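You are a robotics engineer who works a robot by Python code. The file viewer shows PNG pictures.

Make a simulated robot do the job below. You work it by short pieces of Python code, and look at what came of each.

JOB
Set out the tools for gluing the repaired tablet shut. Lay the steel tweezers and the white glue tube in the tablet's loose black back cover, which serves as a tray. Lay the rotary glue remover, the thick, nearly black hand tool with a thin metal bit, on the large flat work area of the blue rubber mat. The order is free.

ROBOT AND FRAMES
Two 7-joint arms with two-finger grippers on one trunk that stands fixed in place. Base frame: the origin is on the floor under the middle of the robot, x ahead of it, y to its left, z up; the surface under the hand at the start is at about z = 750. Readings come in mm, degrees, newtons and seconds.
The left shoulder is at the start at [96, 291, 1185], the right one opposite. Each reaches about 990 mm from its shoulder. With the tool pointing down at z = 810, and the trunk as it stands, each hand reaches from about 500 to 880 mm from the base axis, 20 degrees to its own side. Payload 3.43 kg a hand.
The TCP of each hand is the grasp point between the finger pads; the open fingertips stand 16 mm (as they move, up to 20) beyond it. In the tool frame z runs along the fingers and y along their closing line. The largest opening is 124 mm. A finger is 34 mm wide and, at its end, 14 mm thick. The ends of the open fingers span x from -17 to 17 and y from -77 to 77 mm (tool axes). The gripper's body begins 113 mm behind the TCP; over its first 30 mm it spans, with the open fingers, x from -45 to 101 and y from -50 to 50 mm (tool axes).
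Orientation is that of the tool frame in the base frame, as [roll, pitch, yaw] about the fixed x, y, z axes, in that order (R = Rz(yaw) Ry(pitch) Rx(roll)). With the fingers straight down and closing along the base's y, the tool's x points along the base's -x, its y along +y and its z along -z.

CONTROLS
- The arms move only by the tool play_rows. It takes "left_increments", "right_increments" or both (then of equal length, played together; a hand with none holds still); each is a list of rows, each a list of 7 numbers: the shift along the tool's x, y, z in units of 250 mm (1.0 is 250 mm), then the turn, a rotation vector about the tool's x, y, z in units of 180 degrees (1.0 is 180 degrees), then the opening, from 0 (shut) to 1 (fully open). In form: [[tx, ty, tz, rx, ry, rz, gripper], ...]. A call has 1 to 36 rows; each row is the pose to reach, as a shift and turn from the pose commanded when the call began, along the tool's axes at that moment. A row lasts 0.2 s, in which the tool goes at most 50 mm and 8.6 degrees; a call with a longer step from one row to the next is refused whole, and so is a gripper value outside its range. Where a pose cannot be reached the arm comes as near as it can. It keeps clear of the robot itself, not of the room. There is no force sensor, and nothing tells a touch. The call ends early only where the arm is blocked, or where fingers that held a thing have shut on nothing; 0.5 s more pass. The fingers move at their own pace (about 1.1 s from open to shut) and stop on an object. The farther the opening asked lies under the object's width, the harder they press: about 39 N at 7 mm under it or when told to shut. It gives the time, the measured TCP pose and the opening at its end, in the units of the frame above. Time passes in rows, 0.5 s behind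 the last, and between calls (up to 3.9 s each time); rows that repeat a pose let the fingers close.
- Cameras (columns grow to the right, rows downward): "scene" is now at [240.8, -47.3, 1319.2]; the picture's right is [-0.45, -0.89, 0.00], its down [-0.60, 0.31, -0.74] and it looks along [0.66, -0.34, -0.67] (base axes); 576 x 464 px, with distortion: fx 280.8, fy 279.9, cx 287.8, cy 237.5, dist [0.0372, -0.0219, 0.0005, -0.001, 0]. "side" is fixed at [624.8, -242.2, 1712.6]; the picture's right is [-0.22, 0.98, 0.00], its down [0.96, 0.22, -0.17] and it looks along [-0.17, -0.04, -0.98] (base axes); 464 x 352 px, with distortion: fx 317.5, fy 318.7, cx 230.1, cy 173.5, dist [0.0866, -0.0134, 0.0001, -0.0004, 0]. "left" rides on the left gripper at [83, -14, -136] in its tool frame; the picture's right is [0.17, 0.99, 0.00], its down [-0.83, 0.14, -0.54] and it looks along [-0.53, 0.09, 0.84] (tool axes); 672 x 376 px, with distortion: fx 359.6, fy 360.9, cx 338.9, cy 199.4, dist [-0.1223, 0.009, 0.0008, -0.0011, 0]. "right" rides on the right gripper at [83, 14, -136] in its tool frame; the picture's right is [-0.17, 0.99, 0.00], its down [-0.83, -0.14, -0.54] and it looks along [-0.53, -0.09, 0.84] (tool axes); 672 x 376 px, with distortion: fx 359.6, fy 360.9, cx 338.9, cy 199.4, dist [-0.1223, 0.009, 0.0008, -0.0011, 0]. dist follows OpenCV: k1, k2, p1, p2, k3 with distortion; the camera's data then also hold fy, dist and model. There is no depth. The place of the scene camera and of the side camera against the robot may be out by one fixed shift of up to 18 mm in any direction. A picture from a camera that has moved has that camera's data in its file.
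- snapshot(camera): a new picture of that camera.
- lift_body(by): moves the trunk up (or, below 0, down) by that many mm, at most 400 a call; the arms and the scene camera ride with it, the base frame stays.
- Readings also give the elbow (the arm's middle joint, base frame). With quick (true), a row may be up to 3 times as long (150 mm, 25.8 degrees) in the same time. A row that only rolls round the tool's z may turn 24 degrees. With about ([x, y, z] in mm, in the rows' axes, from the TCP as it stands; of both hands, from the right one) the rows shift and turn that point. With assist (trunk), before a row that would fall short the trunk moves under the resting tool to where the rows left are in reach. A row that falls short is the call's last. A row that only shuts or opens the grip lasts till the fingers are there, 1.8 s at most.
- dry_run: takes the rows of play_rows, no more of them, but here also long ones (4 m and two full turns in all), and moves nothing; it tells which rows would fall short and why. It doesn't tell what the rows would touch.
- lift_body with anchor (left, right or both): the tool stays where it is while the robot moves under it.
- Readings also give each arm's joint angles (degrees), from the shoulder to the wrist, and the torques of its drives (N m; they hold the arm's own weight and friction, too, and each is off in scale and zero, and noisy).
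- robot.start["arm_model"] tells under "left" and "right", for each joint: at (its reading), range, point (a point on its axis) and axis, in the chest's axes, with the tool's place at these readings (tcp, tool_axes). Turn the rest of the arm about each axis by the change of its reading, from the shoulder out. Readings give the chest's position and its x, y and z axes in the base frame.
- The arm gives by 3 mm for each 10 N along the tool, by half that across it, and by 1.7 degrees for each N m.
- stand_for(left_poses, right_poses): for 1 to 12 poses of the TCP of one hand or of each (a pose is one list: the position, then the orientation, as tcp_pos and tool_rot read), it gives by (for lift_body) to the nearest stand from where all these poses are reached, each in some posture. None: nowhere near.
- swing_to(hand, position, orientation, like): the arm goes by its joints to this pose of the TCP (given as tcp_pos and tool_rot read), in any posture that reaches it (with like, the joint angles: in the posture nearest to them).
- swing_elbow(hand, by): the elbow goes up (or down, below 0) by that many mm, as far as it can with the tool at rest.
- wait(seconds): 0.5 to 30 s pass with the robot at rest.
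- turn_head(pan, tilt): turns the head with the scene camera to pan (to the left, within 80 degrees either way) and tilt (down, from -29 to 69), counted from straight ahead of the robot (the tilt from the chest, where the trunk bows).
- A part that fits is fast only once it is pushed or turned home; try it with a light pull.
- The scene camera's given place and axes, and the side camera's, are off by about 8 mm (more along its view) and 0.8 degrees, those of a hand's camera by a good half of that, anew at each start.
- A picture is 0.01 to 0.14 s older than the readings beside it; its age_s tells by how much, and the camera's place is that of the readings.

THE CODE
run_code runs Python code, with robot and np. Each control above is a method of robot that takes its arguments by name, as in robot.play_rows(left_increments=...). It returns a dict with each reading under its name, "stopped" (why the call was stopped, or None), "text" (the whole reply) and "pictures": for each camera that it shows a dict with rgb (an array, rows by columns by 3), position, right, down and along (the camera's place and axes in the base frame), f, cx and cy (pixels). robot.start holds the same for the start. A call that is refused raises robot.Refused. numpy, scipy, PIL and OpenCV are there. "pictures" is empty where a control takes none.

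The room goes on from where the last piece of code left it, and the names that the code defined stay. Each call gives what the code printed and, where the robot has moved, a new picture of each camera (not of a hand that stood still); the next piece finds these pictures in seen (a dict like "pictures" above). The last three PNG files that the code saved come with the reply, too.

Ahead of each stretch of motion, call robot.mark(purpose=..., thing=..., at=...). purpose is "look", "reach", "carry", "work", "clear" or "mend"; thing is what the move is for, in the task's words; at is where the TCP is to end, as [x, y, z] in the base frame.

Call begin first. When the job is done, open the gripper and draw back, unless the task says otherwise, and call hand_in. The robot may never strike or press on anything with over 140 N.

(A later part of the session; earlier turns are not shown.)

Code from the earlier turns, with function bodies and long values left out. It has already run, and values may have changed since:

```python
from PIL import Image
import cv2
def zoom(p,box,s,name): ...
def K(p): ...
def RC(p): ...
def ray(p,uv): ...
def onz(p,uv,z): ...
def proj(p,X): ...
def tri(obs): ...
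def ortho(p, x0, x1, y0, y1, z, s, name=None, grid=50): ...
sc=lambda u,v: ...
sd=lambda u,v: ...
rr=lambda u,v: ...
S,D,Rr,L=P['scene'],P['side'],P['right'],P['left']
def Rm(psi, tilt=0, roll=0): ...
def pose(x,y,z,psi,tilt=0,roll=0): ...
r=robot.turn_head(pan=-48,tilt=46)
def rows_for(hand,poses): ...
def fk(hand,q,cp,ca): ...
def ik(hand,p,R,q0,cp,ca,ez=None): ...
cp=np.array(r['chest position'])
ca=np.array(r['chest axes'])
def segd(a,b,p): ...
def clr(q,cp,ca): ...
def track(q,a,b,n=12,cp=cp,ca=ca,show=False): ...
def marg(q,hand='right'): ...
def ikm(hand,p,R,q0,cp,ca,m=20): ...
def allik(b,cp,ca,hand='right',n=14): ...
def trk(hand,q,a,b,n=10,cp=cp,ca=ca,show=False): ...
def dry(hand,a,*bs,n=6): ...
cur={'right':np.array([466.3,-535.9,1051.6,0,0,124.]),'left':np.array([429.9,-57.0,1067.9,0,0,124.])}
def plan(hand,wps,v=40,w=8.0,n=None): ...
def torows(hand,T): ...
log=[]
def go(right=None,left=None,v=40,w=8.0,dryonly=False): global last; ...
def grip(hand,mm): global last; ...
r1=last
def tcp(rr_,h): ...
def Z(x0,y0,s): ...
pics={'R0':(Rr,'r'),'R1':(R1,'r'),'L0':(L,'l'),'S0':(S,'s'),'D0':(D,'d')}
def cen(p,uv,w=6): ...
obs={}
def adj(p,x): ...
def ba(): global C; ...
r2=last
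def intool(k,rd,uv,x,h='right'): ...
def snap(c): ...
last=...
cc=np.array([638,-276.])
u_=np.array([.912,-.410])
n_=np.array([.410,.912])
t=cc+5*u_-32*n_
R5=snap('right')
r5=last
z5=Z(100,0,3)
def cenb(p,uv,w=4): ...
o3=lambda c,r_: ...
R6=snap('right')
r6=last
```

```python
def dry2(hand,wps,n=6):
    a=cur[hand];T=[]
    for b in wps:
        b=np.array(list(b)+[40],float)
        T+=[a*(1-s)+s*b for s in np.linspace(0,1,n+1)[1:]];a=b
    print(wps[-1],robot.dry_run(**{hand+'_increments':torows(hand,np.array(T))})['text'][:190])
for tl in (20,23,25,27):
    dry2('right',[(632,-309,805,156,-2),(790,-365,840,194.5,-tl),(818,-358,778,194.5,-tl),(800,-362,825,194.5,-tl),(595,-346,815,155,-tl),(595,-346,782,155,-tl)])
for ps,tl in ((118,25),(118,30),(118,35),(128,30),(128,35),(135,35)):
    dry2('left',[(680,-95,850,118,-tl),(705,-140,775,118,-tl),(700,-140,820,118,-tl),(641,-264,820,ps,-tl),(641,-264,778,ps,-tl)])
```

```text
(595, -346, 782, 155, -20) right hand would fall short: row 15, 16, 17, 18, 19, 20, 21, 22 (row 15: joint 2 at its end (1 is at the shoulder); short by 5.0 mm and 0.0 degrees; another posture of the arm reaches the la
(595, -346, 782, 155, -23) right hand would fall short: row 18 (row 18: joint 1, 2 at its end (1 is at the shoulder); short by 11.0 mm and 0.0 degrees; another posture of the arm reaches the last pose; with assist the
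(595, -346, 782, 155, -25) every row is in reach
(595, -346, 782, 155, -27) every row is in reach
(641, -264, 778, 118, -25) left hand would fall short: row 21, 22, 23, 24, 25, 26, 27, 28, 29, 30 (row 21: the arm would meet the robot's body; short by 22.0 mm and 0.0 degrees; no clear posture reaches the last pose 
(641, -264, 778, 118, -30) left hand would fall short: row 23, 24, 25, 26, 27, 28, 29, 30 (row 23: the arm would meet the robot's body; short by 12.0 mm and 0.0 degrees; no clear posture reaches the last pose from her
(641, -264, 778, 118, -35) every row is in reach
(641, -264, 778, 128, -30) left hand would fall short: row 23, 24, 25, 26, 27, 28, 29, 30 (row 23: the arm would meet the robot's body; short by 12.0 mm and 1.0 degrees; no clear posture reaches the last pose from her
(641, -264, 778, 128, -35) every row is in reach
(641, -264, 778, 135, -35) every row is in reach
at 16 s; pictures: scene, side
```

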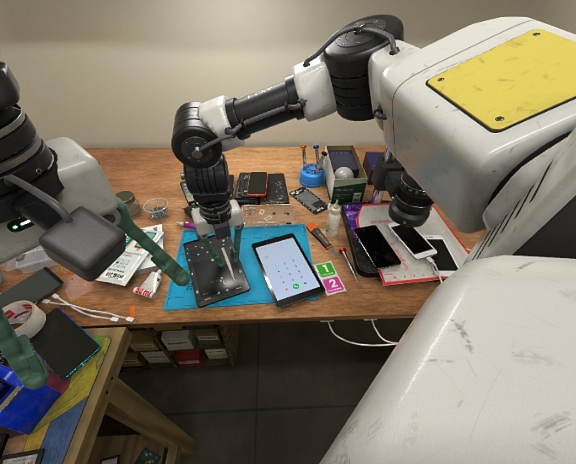

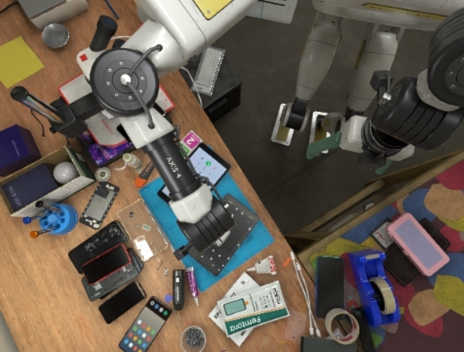

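```python
robot.mark(purpose="reach",thing="rotary glue remover",at=[799,-363,820])
go(right=[(630,-308,800,156,-1,21),(700,-335,830,176,-14,34),(799,-363,820,194.5,-25.5,42)],v=30,w=7)
R7=snap('right');r7=last
zoom(R7,(190,20,490,320),4,'a.png')
```

```text
10 rows; every row is in reach
right
 None
 ('tcp_pos', [796.9, -364.8, 820.9])
 ('tool_rot', [179.8, -25.2, 14.6])
 ('gripper_width', 40.3)
 ('joint angles', [-49.3, 143.6, 60.6, 70.5, -44.1, 3.5, -65.8])
 ('joint torques', [26.38, 1.19, 8.5, -2.45, 1.01, -0.32, 0.08])
 ('elbow', [421.1, -499.1, 1209.4])
 [79.6, 0.2, 1197.2]
at 18 s; pictures: scene, right, side, a.png
```

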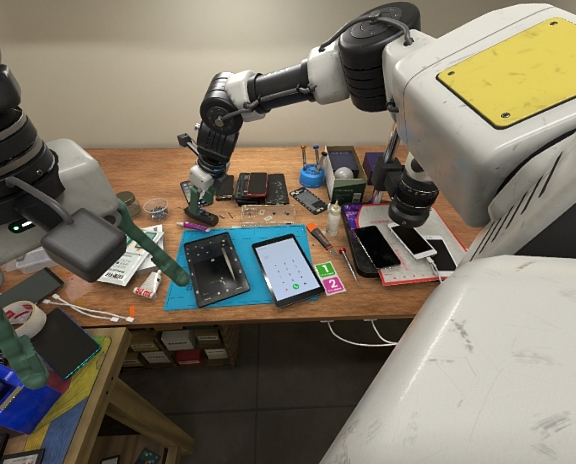

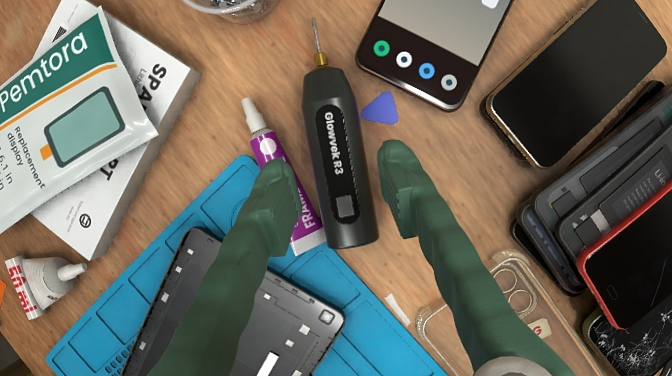

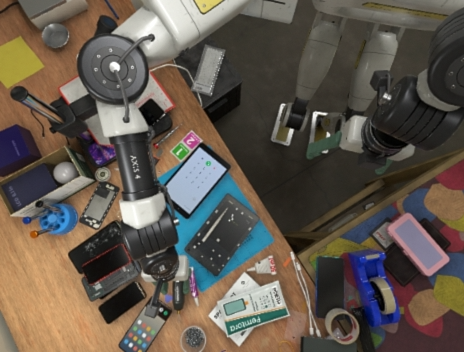

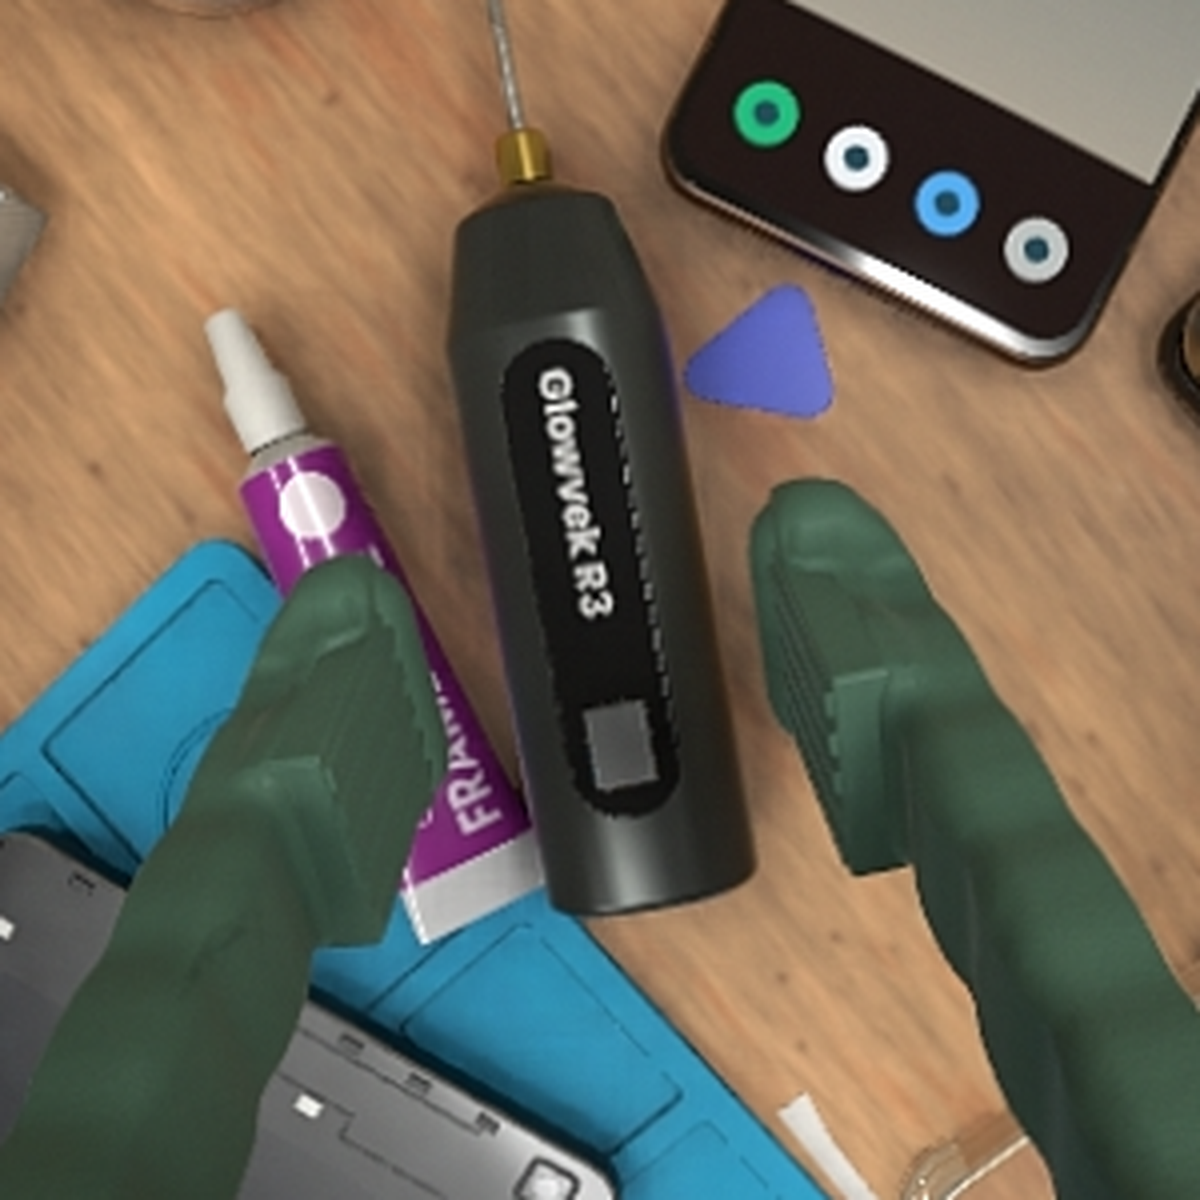

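```python
z7=Z(190,20,4);pics['R7']=(R7,'r');pics['R6']=(R6,'r')
o5=lambda c,r_:(940-r_/5,-250-c/5,765)
pr=lambda k,X:tuple(proj(C[k],X)[0])
for nm,a,b,c in [('pg',(767,113),(644,323),(632,289)),('pw',(856,158),(714,350),(702,317)),('pb',(946,203),(785,378),(774,344)),('pgr',(1036,249),(856,404),(844,370)),('pick',(768,366),(682,547),(648,482)),('sw',(621,744),(534,652),(587,737))]:
    obs[nm]={'R7':z7(*a),'R0':pr('R0',o5(*b)),'D0':pr('D0',o5(*c))}
obs['G']={'R7':z7(553,368),'R0':pr('R0',o5(467,405))}
z6=Z(200,40,4)
for nm,a in [('cdot',(243,455)),('c1',(104,213)),('c4',(380,1053)),('c5',(505,1038))]: obs[nm]['R6']=z6(*a)
obs['c7']={'R7':z7(308,1106),'R5':z5(466,22),'R6':cenb(R6,(238,9),8)}
obs['c8']={'R7':cenb(R7,(304,329),7),'R5':z5(697,30),'R6':(324.5,10.5)}
obs['c9']={'R7':cenb(R7,(190,251),5),'R5':z5(103,116),'R6':cenb(R6,(106,46),8)}
obs['ttip']={'R7':(86,267),'R5':(62,163),'R6':(37,179),'R0':rr(885,609)}
ba()
ortho(C['R7'],740,910,-420,-270,766,6,'a.png',grid=10)
p,R=tcp(r7,'right');print(R.inv().apply(C['R7']['position']-p),intool('R7',r7,z7(320,757),14),intool('R7',r7,z7(835,680),14))
for k,rd in (('R1',r1),('R2',r2),('R5',r5),('R6',r6)):
    p,R=tcp(rd,'right');print(R.inv().apply(C[k]['position']-p))
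ortho(C['R6'],480,720,-440,-240,759,5,'b.png',grid=10)
```

```text
{'d': [-5.73, 2.6, 5.72, -0.07, 0.38, 0.4], 'l': [0.92, 0.61, 2.52, 0.09, -0.36, -0.07], 'r': [0.02, -1.23, -2.87, -0.11, 0.17, -0.55], 's': [3.34, -2.44, -14.42, 0.3, 0.04, 0.2]} rms 0.46
cross [ 458.6 -343.   759. ] [0.6 0.8 2.3] 0.1
star [ 477.5 -352.4  759. ] [0.6 0.7 2.2] 0.2
hash [ 455.7 -394.2  759.1] [0.6 0.7 2.2] 0.1
one [ 526.1 -376.1  758.9] [0.6 0.6 2.2] 0.3
three [ 505.  -418.6  759.1] [0.6 0.6 2.2] 0.3
bs [ 437.7 -385.9  759.1] [0.6 0.7 2.2] 0.1
pA [ 437.6 -490.6  750.3] [0.6 0.6 2.5] 0.4
pB [ 462.9 -448.4  750.4] [0.6 0.6 2.4] 0.3
one_l [ 444.4 -462.3  751.2] [0.6 0.6 2.4] 0.3
matFR [ 573.7 -548.4  752.9] [1.4 0.9 3.6] 0.2
matNL [ 627.3 -120.8  752.1] [1.2 1.4 2.7] 0.3
green [ 448.3 -364.5  759. ] [0.6 0.7 2.2] 0.3
cdot [ 661.2 -282.6  753.9] [0.8 0.9 2.4] 0.2
one_r [ 439.9 -470.4  752.2] [1.1 1.2 7. ] 0.0
two_bl [ 385.6 -423.8  752.1] [1.4 1.3 3.6] 0.1
tipR [ 328.  -414.7  755.2] [2.  1.4 3.3] 0.2
tj [ 438.3 -468.1  758.9] [1.  1.2 6. ] 0.2
c1 [ 692.8 -289.3  754.4] [0.8 0.9 2.5] 0.3
c2 [ 702.7 -268.7  754.4] [0.8 1.  2.6] 0.4
c3 [ 731.7 -281.1  754.9] [0.9 1.1 2.8] 0.2
c4 [ 569.8 -230.9  753.8] [0.8 0.9 2.3] 0.4
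c5 [ 561.3 -249.4  753.7] [0.8 0.9 2.3] 0.4
c6 [ 661.7 -221.9  754.1] [0.8 1.1 2.4] 0.1
pg [ 883.3 -377.   759.4] [1.3 1.  3.1] 0.1
pw [ 877.8 -391.1  759.3] [1.3 0.9 3. ] 0.1
pb [ 872.5 -405.4  759. ] [1.3 0.9 3. ] 0.1
pgr [ 867.1 -419.8  759. ] [1.3 1.  2.9] 0.1
pick [ 846.3 -381.3  750.9] [1.2 0.9 2.9] 0.3
sw [ 789.1 -365.2  786.2] [1.  0.9 2.6] 0.3
G [ 839.6 -350.7  783.2] [1.1 0.9 2.8] 0.1
c7 [ 715.7 -316.7  753.7] [0.8 0.8 2.7] 0.4
c8 [ 694.7 -344.6  753.5] [0.8 0.7 2.8] 0.2
c9 [ 740.7 -260.3  753.4] [0.8 1.  2.6] 0.9
ttip [ 721.7 -183.   765.3] [0.9 1.3 2.4] 1.5
[  87.48888577   14.12315239 -138.71374307] [ 14.  -26.6 -20.9] [ 14.   24.4 -20.8]
[  87.17492445   13.86252932 -138.84624509]
[  85.10380566   15.53976101 -139.7624609 ]
[  84.74664086   11.98995911 -139.10813791]
[  83.28860311   14.66280948 -139.49503647]
at 18 s; pictures: a.png, b.png
```

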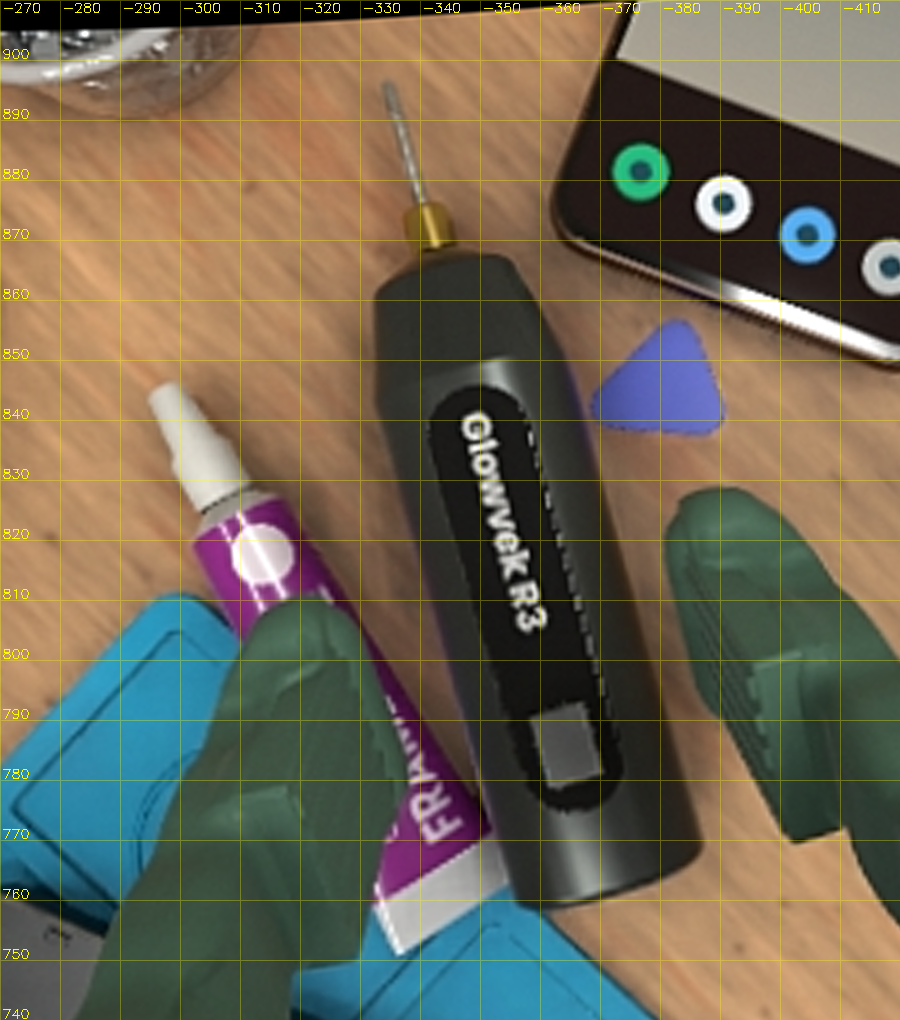

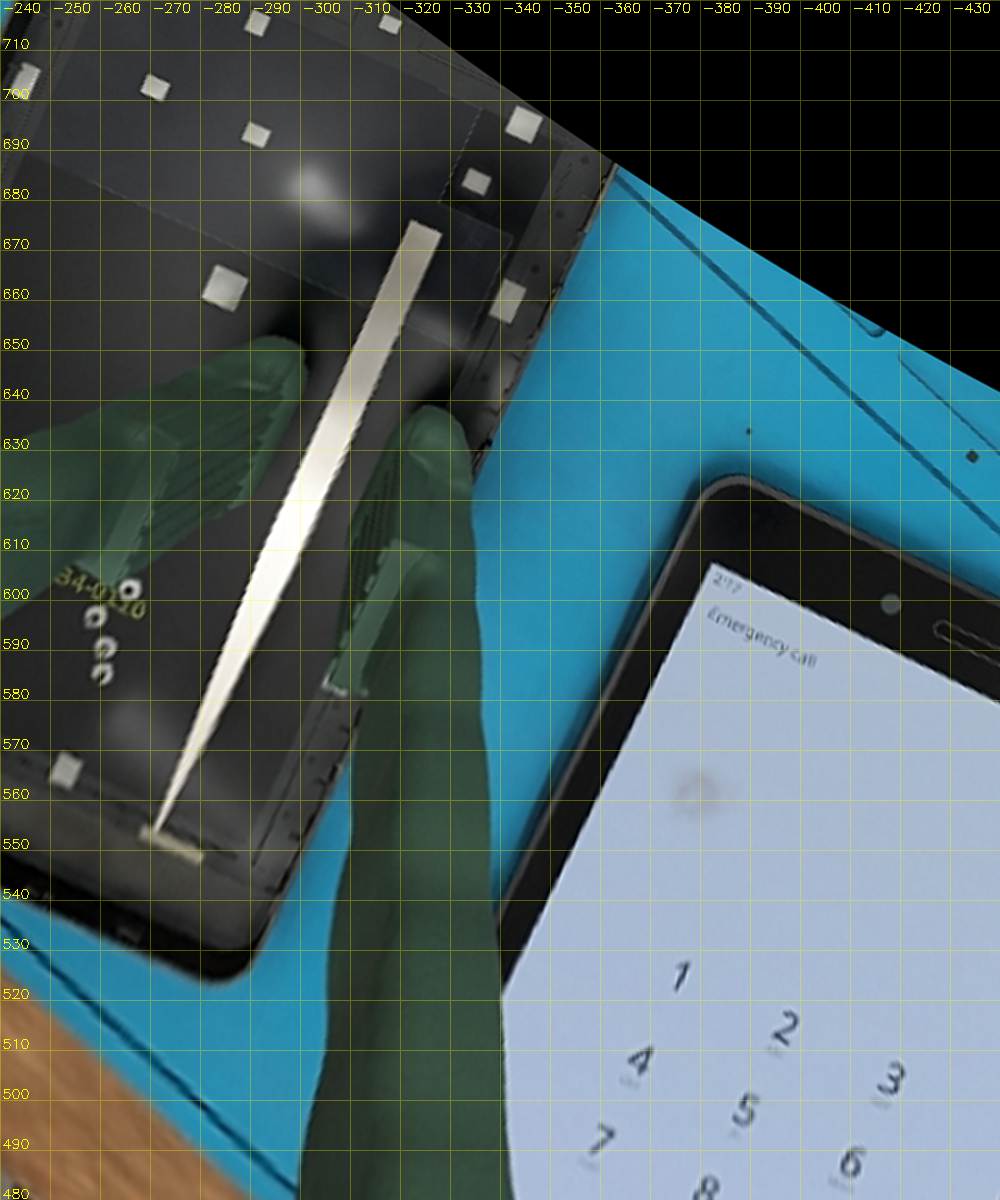

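```python
robot.mark(purpose="reach",thing="rotary glue remover",at=[819,-356.3,777.8])
go(right=[(809,-359.0,803,195.4,-25.5,38),(819,-356.3,777.8,195.4,-25.5,38)],v=15,w=7)
R8=snap('right');r8=last
zoom(R8,(190,20,490,320),4,'a.png')
S8=snap('scene');zoom(S8,(160,170,240,250),10,'b.png')
```

```text
5 rows; every row is in reach
right
 None
 ('tcp_pos', [819.4, -356.1, 781.9])
 ('tool_rot', [-179.6, -25.6, 15.5])
 ('gripper_width', 37.0)
 ('joint angles', [-60.3, 146.4, 74.9, 59.0, -47.9, 0.8, -77.3])
 ('joint torques', [23.58, 0.31, 7.25, 0.54, 0.66, 0.28, -0.11])
 ('elbow', [431.6, -478.6, 1149.9])
 [78.1, 1.0, 1195.5]
at 19 s; pictures: scene, right, side, a.png, b.png
```

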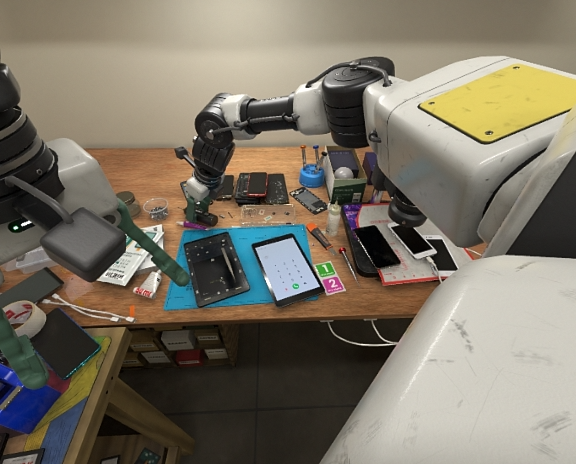

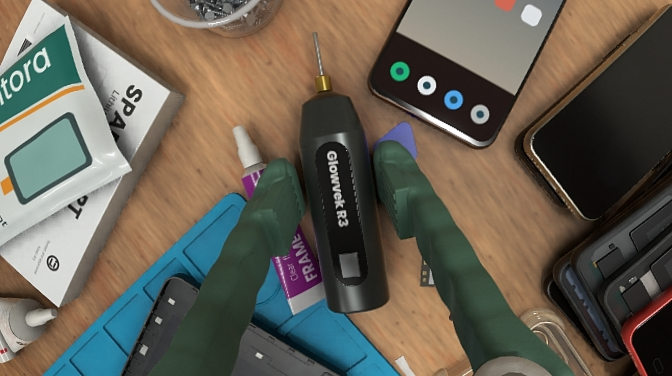

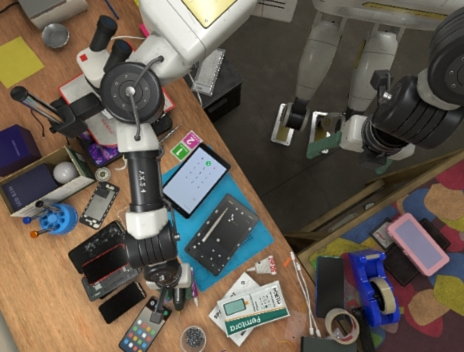

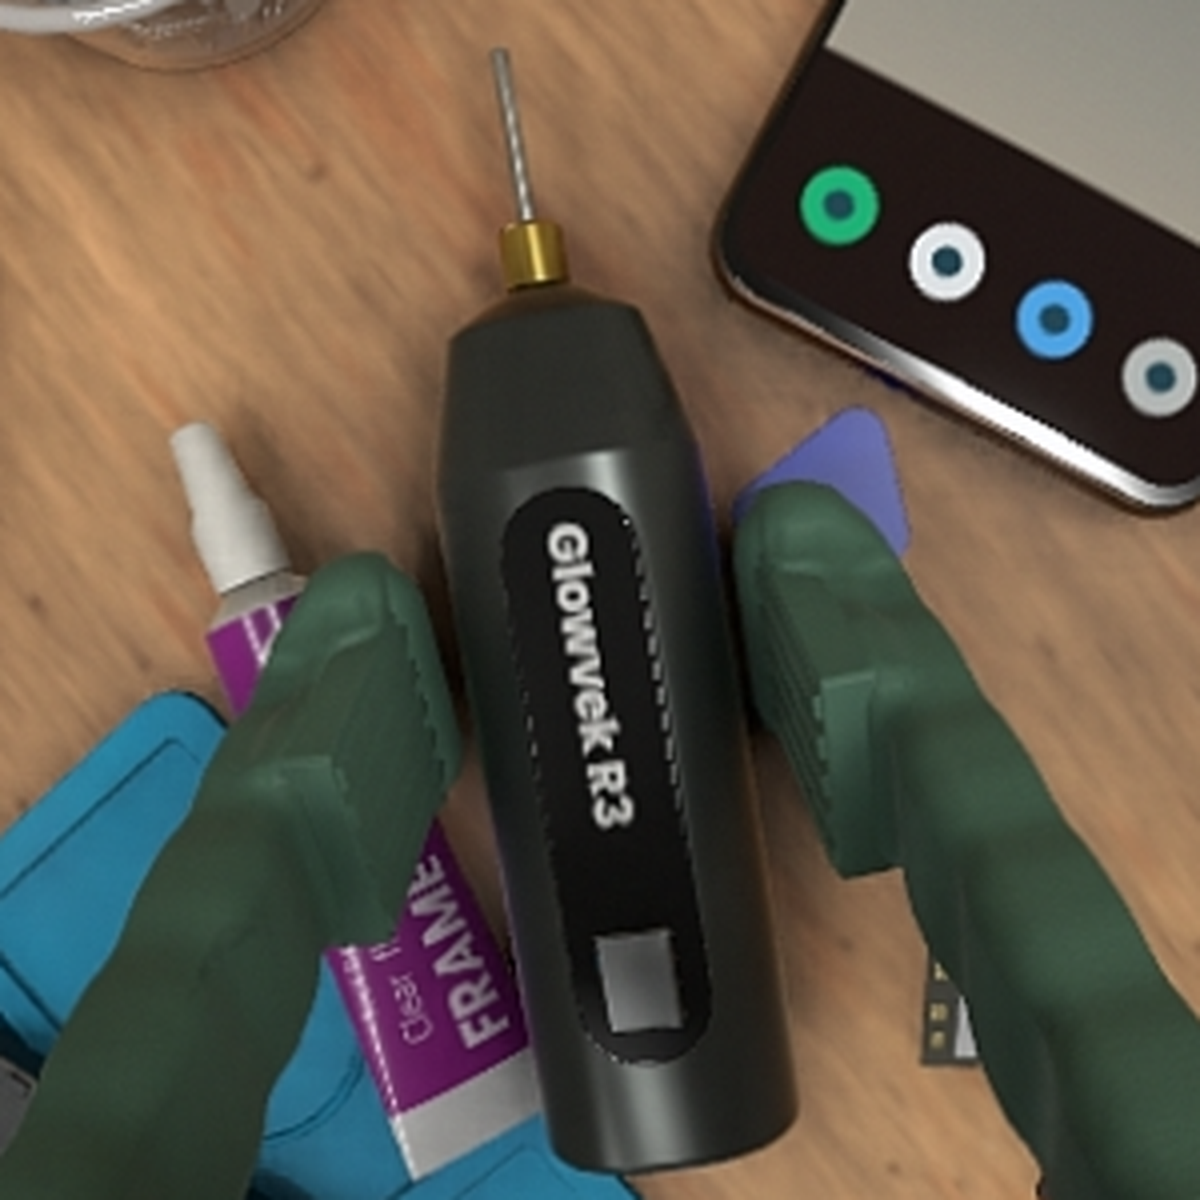

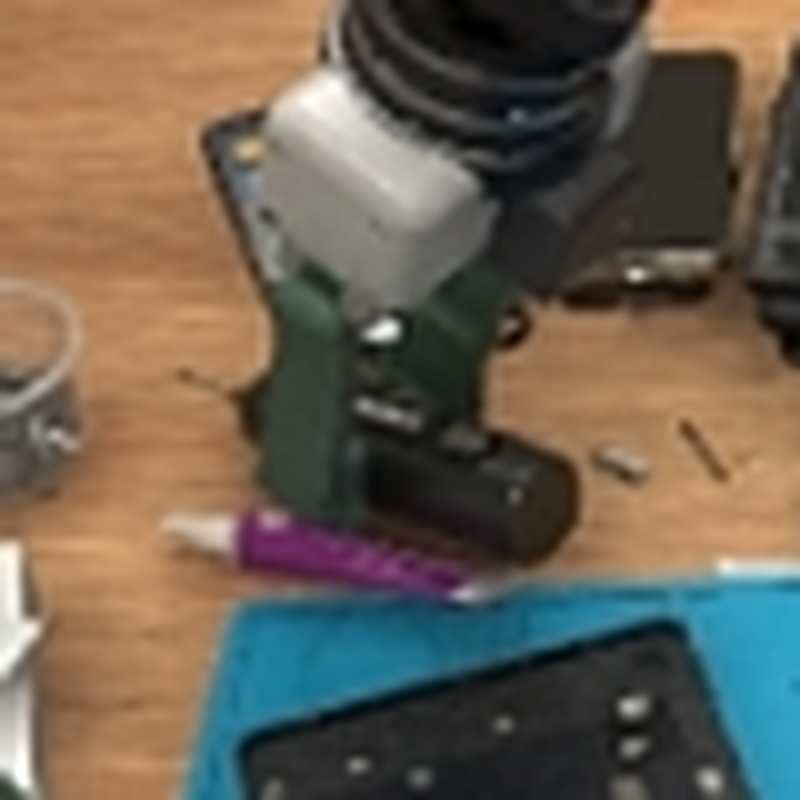

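```python
s_=robot.snapshot(camera='right');print(s_['text']);R8b=s_['pictures']['right'];print(R8['position'],R8b['position'],seen['right']['position'])
pics['R8']=(R8,'r')
for nm,a in [('pg',(840,205)),('pw',(947,261)),('pb',(1054,319)),('pgr',(1161,377)),('sw',(639,982)),('G',(566,522))]: obs[nm]['R8']=z7(*a)
obs['c7']['R8']=cenb(R8,(259,355),6);obs['c9']['R8']=cenb(R8,(171,306),6)
obs['c9']['R7']=cenb(R7,(190,251),5)
obs['ptip']={'R7':z7(221,313),'R8':z7(190,427)}
obs['btip']={'R7':(313.5,18),'R8':z7(499,49)}
import io,contextlib
def baq(*names):
    b=io.StringIO()
    with contextlib.redirect_stdout(b): ba()
    for i,l in enumerate(b.getvalue().splitlines()):
        if i==0 or l.split()[0] in names: print(l)
baq('pg','sw','G','c7','c9','ptip','btip')
p,R=tcp(r8,'right');print('tcp by camera',C['R8']['position']-R.apply([85,14.5,-139.3]))
a=ortho(C['R7'],740,910,-400,-280,760,5,grid=10);b=ortho(C['R8'],740,910,-400,-280,760,5,grid=10)
Image.fromarray(np.hstack([a,b])).save('a.png')
g=lambda p:cv2.cvtColor(p['rgb'],cv2.COLOR_RGB2GRAY).astype(np.float32)
print(cv2.phaseCorrelate(g(R8)[:130,370:560],g(R8b)[:130,370:560]),cv2.phaseCorrelate(g(R8)[30:250,:180],g(R8b)[30:250,:180]))
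# gravity fit of the torques
def reg(rd):
    q=rd['right_joint angles'];cp_=np.array(rd['chest position']);ca_=np.array(rd['chest axes'])
    def U(q):
        t,R,pts=fk('right',q,cp_,ca_);return np.array([pts[3,2],pts[4,2],pts[5,2],t[2]])/1000
    return np.array([(U(np.array(q)+np.eye(7)[i]*.1)-U(q))/np.radians(.1) for i in range(7)])
rs=[robot.start,r]+log[:-1]
A=np.vstack([reg(x) for x in rs]);y=np.concatenate([x['right_joint torques'] for x in rs]);w_=np.linalg.lstsq(A,y,rcond=None)[0]
for x in rs+[log[-1]]: print(x['right_tcp_pos'],(x['right_joint torques']-reg(x)@w_).round(1))
print(reg(log[-1])[:,3])
```

```text
taken
[ 838.5 -364.8  940.8] [ 838.5 -364.8  940.8] [ 838.5 -364.8  940.8]
{'d': [-5.15, 2.66, 5.94, -0.09, 0.42, 0.46], 'l': [0.77, 0.44, 2.53, 0.06, -0.38, -0.02], 'r': [0.35, -1.4, -2.96, -0.04, 0.18, -0.46], 's': [3.54, -2.15, -14.4, 0.29, 0.06, 0.27]} rms 0.58
pg [ 882.7 -376.7  760.3] [1.2 0.8 2.9] 0.3
sw [ 789.1 -364.3  785.6] [0.9 0.8 2.4] 1.0
G [ 839.7 -349.9  782.9] [1.  0.9 2.6] 0.8
c7 [ 715.4 -316.6  753.5] [0.7 0.7 2.5] 0.6
c9 [ 740.4 -260.1  753.4] [0.8 0.9 2.5] 0.9
ptip [ 847.1 -291.8  748.6] [1.1 2.6 6.9] 1.4
btip [ 897.7 -332.7  760.5] [ 4.3  2.5 12.8] 1.6
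tcp by camera [ 820.47329332 -355.77898771  781.56790932]
((0.010798780055750967, 0.5165145134232745), 0.9906003096129423) ((0.0009539977935020261, 0.5041000749024249), 0.9921788205747251)
[466.3, -535.9, 1051.6] [-0.3  0.1  0.1 -0.1  0.   0.  -0. ]
[466.2, -536.0, 1051.6] [ 0.2  0.3 -0.3 -0.6 -0.1  0.1 -0. ]
[398.6, -446.2, 851.0] [-0.4  0.  -0.4  0.1  0.1 -0.1  0.1]
[396.9, -444.9, 774.9] [ 0.6 -0.6  0.2  0.6  0.1 -0.2 -0.1]
[396.9, -446.8, 773.6] [ 0.3  0.8  0.4 -0.1  0.  -0.  -0.1]
[396.7, -446.3, 773.6] [-0.4  0.2 -0.  -0.3 -0.   0.  -0. ]
[396.9, -446.7, 770.0] [ 0.1  0.3  0.3  0.1 -0.1 -0.1 -0. ]
[630.5, -307.3, 791.2] [-0.5  0.1  0.1 -0.4  0.1 -0.1  0. ]
[631.1, -307.0, 773.3] [-0.4 -0.   0.2 -0.6 -0.1 -0.  -0. ]
[631.0, -307.8, 771.3] [ 0.2 -0.4  0.2 -0.4  0.  -0.1 -0. ]
[796.9, -364.8, 820.9] [-0.2  0.1 -0.  -0.   0.1 -0.2  0.1]
[819.4, -356.1, 781.9] [-3.9  0.9 -1.   1.7 -0.3  0.3 -0.1]
[ 7.25166880e-01 -4.88850209e-03  3.46816938e-01 -5.81043022e-02
  1.38242439e-01 -2.15825574e-02  1.16118044e-07]
at 19 s; pictures: a.png
```

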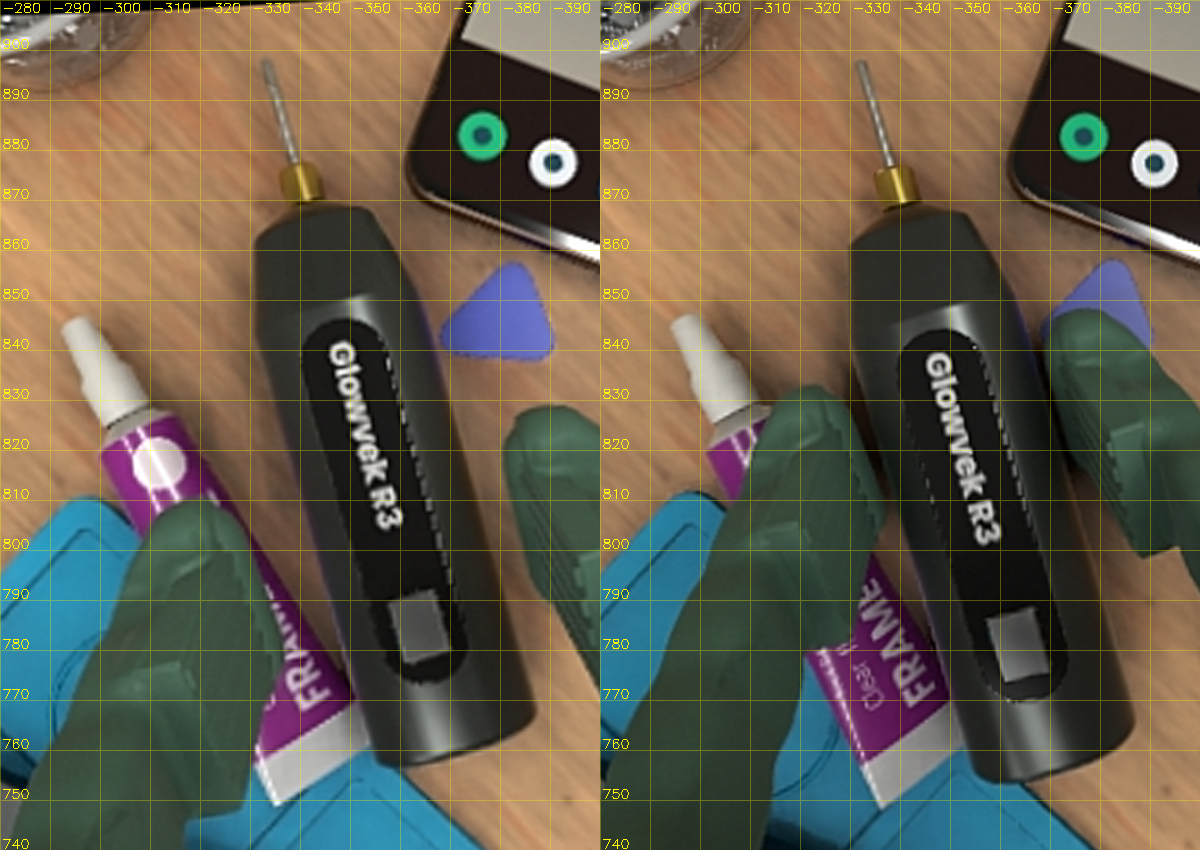

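```python
robot.mark(purpose="reach",thing="rotary glue remover",at=[819.3,-357,778])
T=np.array([[819.3,-357,778,195.4,-25.5,33.5],[819.3,-357,778,195.4,-25.5,23]])
last=robot.play_rows(right_increments=torows('right',T));cur['right']=T[-1].copy();r9=last
def resid(x): return (x['right_joint torques']-reg(x)@w_).round(1)
print(last['stopped'],last['right_tcp_pos'],last['right_tool_rot'],last['right_gripper_width'],resid(last))
R9=snap('right');zoom(R9,(190,20,490,330),3.8,'a.png');print(R9['position'])
```

```text
None [818.3, -355.6, 778.6] [-179.7, -25.6, 15.2] 33.2 [-2.2 -0.6 -1.7  0.2 -0.2 -0.2  0. ]
[ 837.8 -365.6  939.2]
at 20 s; pictures: scene, right, side, a.png
```

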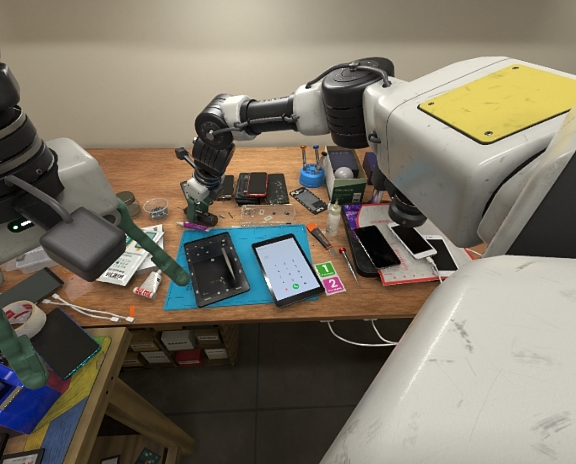

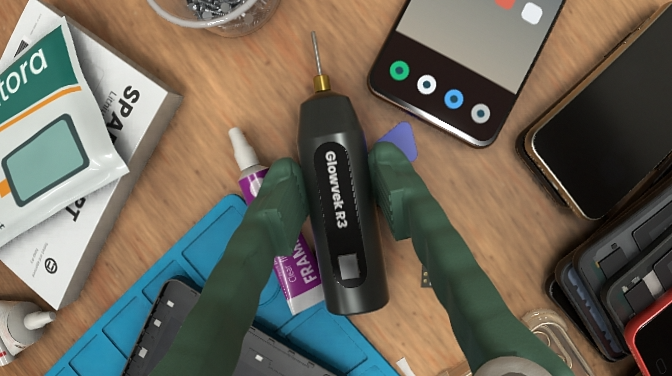

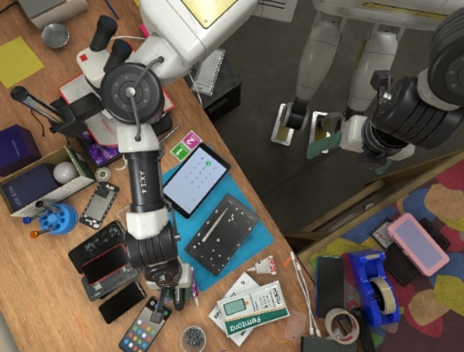

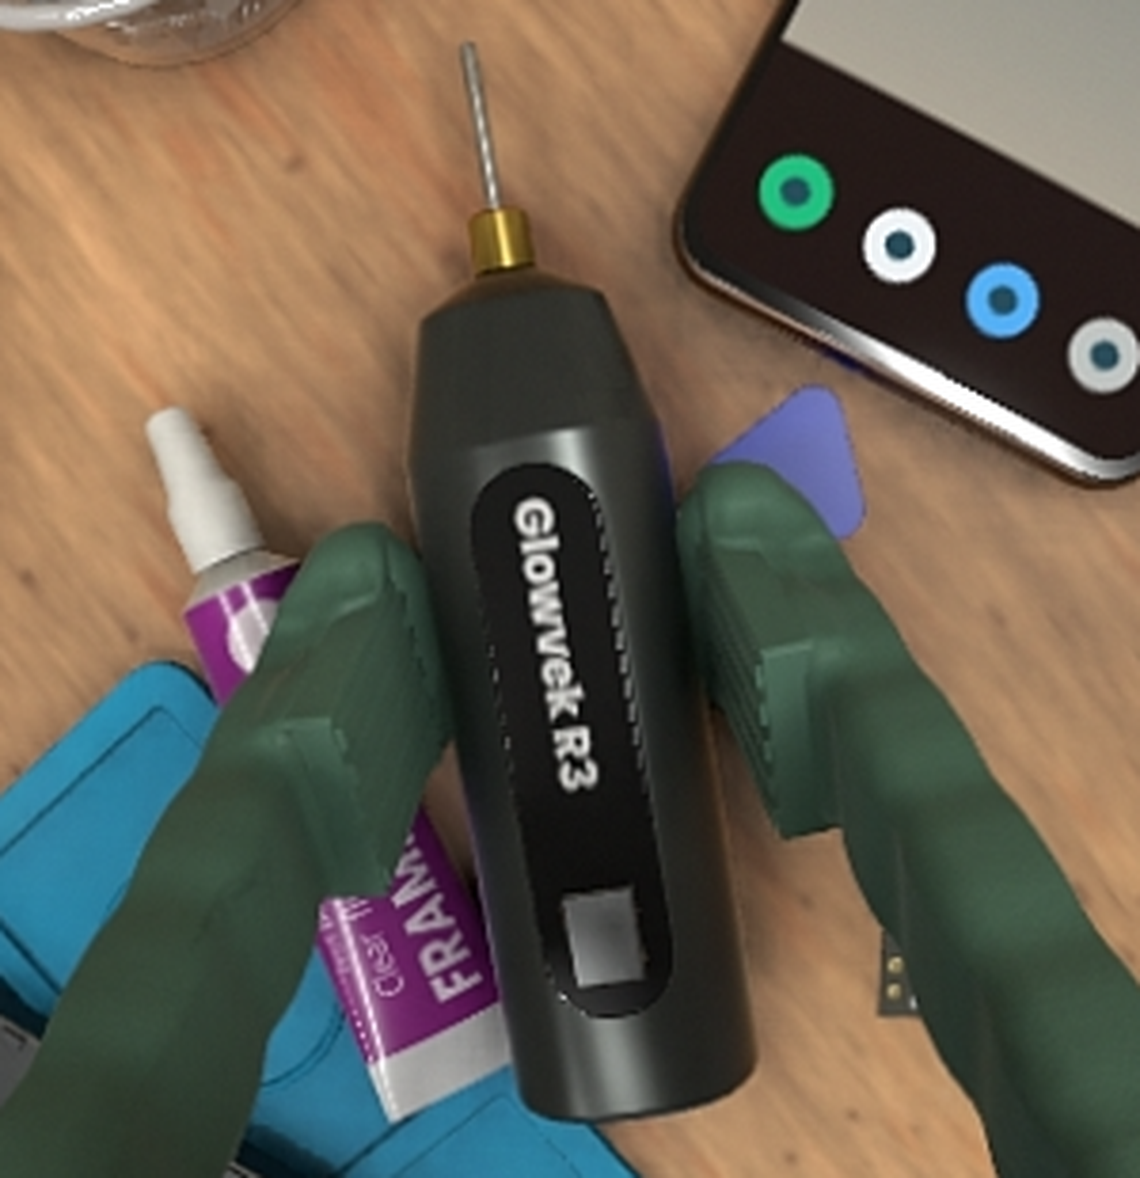

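```python
robot.mark(purpose="carry",thing="rotary glue remover",at=[586,-339.4,782])
go(right=[(815,-358.5,795,195.4,-25.5,23),(800,-361,815,194,-25.5,23)],v=16)
print(resid(last))
R10=snap('right');r10=last;zoom(R10,(190,20,490,330),3.8,'a.png')
q=np.array(last['right_joint angles'])
track(q,cur['right'][:5],(586,-339.4,782,154.8,-25.5),n=8,show=True)
trk('right',q,cur['right'][:5],(586,-339.4,782,154.8,-25.5),n=8,show=True)
```

```text
5 rows; every row is in reach
right
 None
 ('tcp_pos', [798.4, -360.4, 815.9])
 ('tool_rot', [179.8, -25.6, 14.0])
 ('gripper_width', 33.2)
 ('joint angles', [-56.1, 141.9, 74.7, 68.9, -51.2, -2.7, -71.9])
 ('joint torques', [27.41, -0.25, 9.24, -1.41, 1.15, -0.12, -0.05])
 ('elbow', [417.5, -505.5, 1175.6])
 [79.0, 0.2, 1195.9]
[ 0.9 -0.2  0.2 -0.4  0.2 -0.1 -0. ]
[ 773. -358.  811.  189.  -26.] [-57. 139.  75.  77. -53.  -9. -64.] 0.0 [ 406. -519. 1173.] [119, 137, 371, 405]
[ 746. -356.  807.  184.  -26.] [-57. 137.  76.  84. -55. -14. -56.] 0.0 [ 397. -531. 1172.] [111, 127, 354, 386]
[ 720. -353.  803.  179.  -26.] [-57. 135.  76.  91. -57. -19. -47.] 0.0 [ 390. -540. 1170.] [104, 120, 341, 369]
[ 693. -350.  798.  174.  -26.] [-58. 134.  76.  96. -60. -24. -38.] 0.0 [ 386. -545. 1168.] [100, 116, 330, 355]
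[ 666. -348.  794.  170.  -26.] [-58. 134.  76. 102. -64. -27. -28.] 0.0 [ 384. -547. 1166.] [97, 113, 322, 343]
[ 640. -345.  790.  165.  -26.] [-58. 134.  76. 106. -68. -30. -17.] 0.0 [ 384. -546. 1165.] [96, 112, 318, 334]
[ 613. -342.  786.  160.  -26.] [-59. 135.  75. 111. -72. -33.  -6.] 0.0 [ 387. -543. 1163.] [97, 113, 316, 326]
[ 586. -339.  782.  155.  -26.] [-59. 136.  74. 115. -77. -35.   6.] 0.0 [ 392. -537. 1161.] [100, 116, 317, 322]
[ 773. -358.  811.  189.  -26.] [-51. 141.  65.  78. -47.  -5. -59.] 0.0 0.0 [ 411. -512. 1198.] [140, 159, 370, 405]
[ 746. -356.  807.  184.  -26.] [-50. 139.  64.  85. -49. -10. -51.] 0.0 0.0 [ 403. -523. 1201.] [135, 153, 354, 386]
[ 720. -353.  803.  179.  -26.] [-50. 137.  64.  92. -51. -15. -42.] 0.0 0.0 [ 397. -531. 1202.] [132, 150, 341, 369]
[ 693. -350.  798.  174.  -26.] [-50. 136.  63.  97. -53. -20. -34.] 0.0 0.0 [ 394. -535. 1203.] [131, 148, 330, 355]
[ 666. -348.  794.  170.  -26.] [-50. 136.  63. 102. -57. -24. -24.] 0.0 0.0 [ 393. -537. 1203.] [130, 147, 323, 343]
[ 640. -345.  790.  165.  -26.] [-50. 136.  63. 107. -60. -27. -14.] 0.0 0.0 [ 394. -535. 1202.] [130, 147, 318, 334]
[ 613. -342.  786.  160.  -26.] [-50. 137.  62. 111. -64. -30.  -4.] 0.0 0.0 [ 397. -531. 1201.] [132, 149, 317, 326]
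[ 586. -339.  782.  155.  -26.] [-49. 139.  59. 115. -67. -31.   8.] 0.0 0.0 [ 405. -520. 1207.] [141, 160, 317, 322]
at 22 s; pictures: scene, right, side, a.png
```

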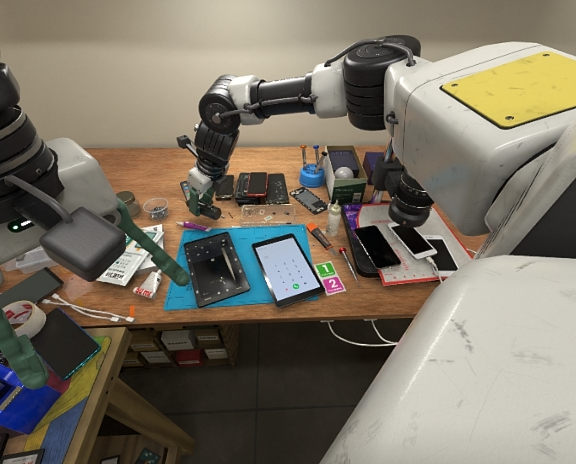

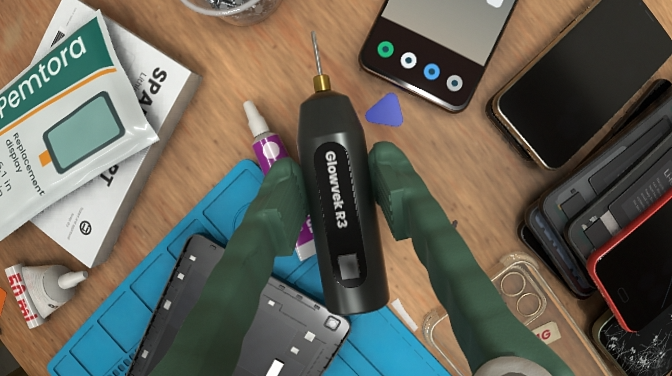

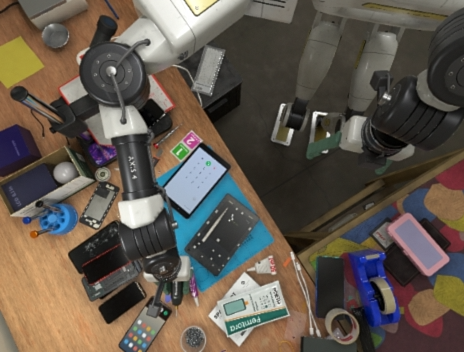

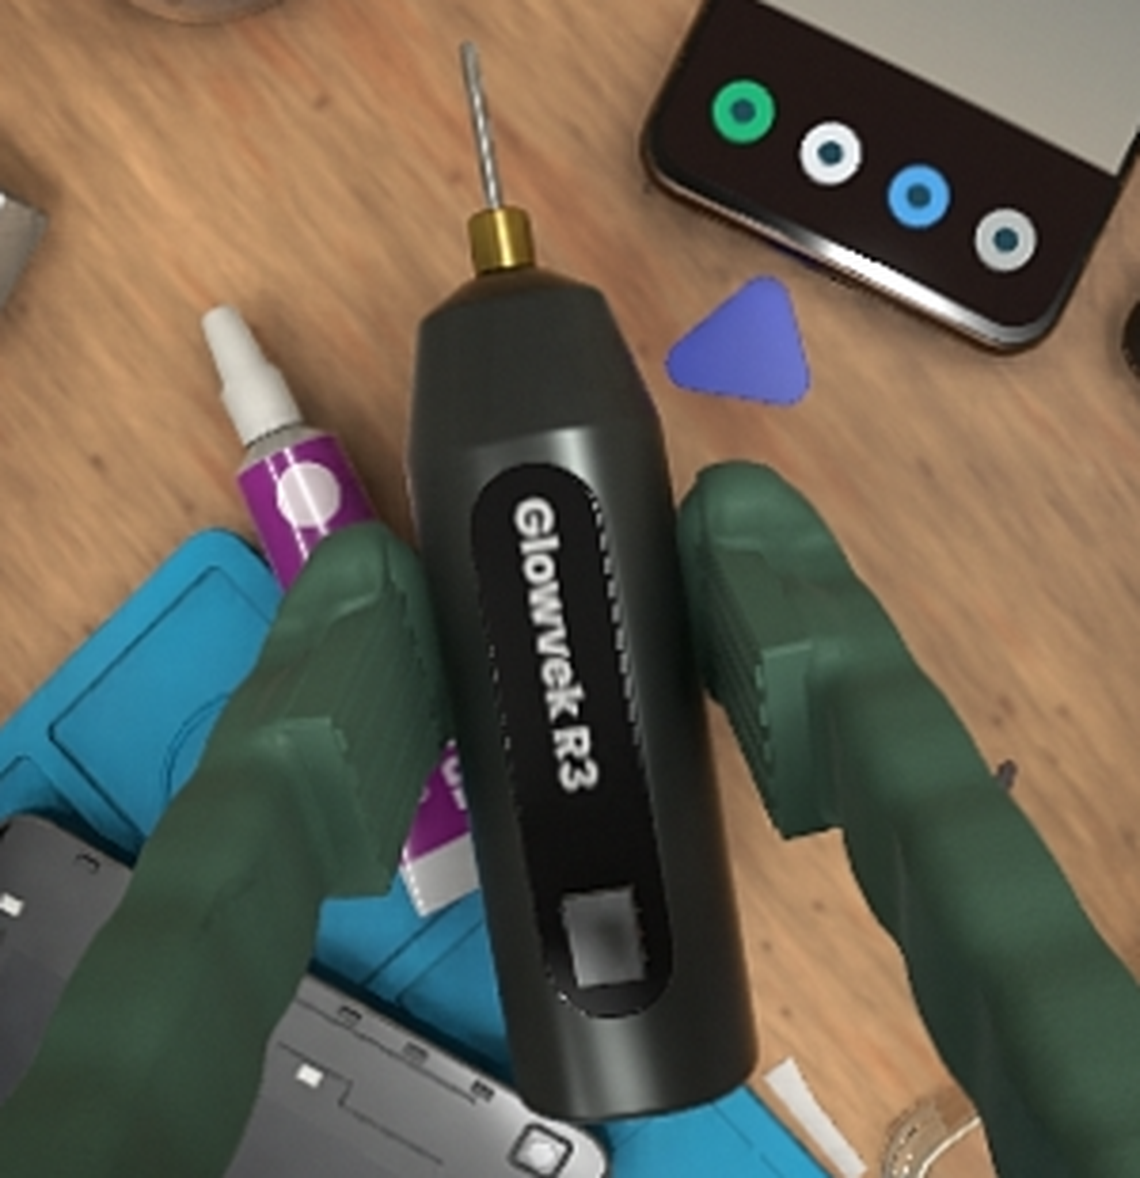

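```python
robot.mark(purpose="carry",thing="rotary glue remover",at=[586,-339.4,782])
e=robot.swing_elbow(hand='right',by=50);print(e['stopped'],e['right_elbow'],e['right_tcp_pos'],e['right_joint angles'])
if e['right_elbow'][2]>1205:
    go(right=[(690,-355,822,174,-25.5,23),(600,-343,812,156,-25.5,23),(586,-339.4,797,154.8,-25.5,23)],v=30,w=6)
    print(resid(last),clr(np.array(last['right_joint angles']),cp,ca))
    R11=snap('right');r11=last;zoom(R11,(140,0,540,376),3,'a.png')
```

```text
None [425.6, -489.0, 1218.9] [798.6, -360.0, 816.0] [-47.6, 145.2, 55.2, 71.0, -40.3, 4.6, -62.0]
10 rows; every row is in reach
right
 None
 ('tcp_pos', [586.2, -338.2, 796.8])
 ('tool_rot', [-179.8, -25.4, -25.4])
 ('gripper_width', 33.2)
 ('joint angles', [-44.9, 140.2, 55.9, 116.9, -66.4, -29.1, 10.1])
 ('joint torques', [20.7, 0.57, 8.46, -0.29, -0.21, -0.55, -0.08])
 ('elbow', [405.5, -517.6, 1228.6])
 [80.6, 0.8, 1196.4]
[ 0.  -0.8  0.7 -0.4 -0.  -0.3 -0.1] [156, 176, 316, 318]
at 25 s; pictures: scene, right, side, a.png
```

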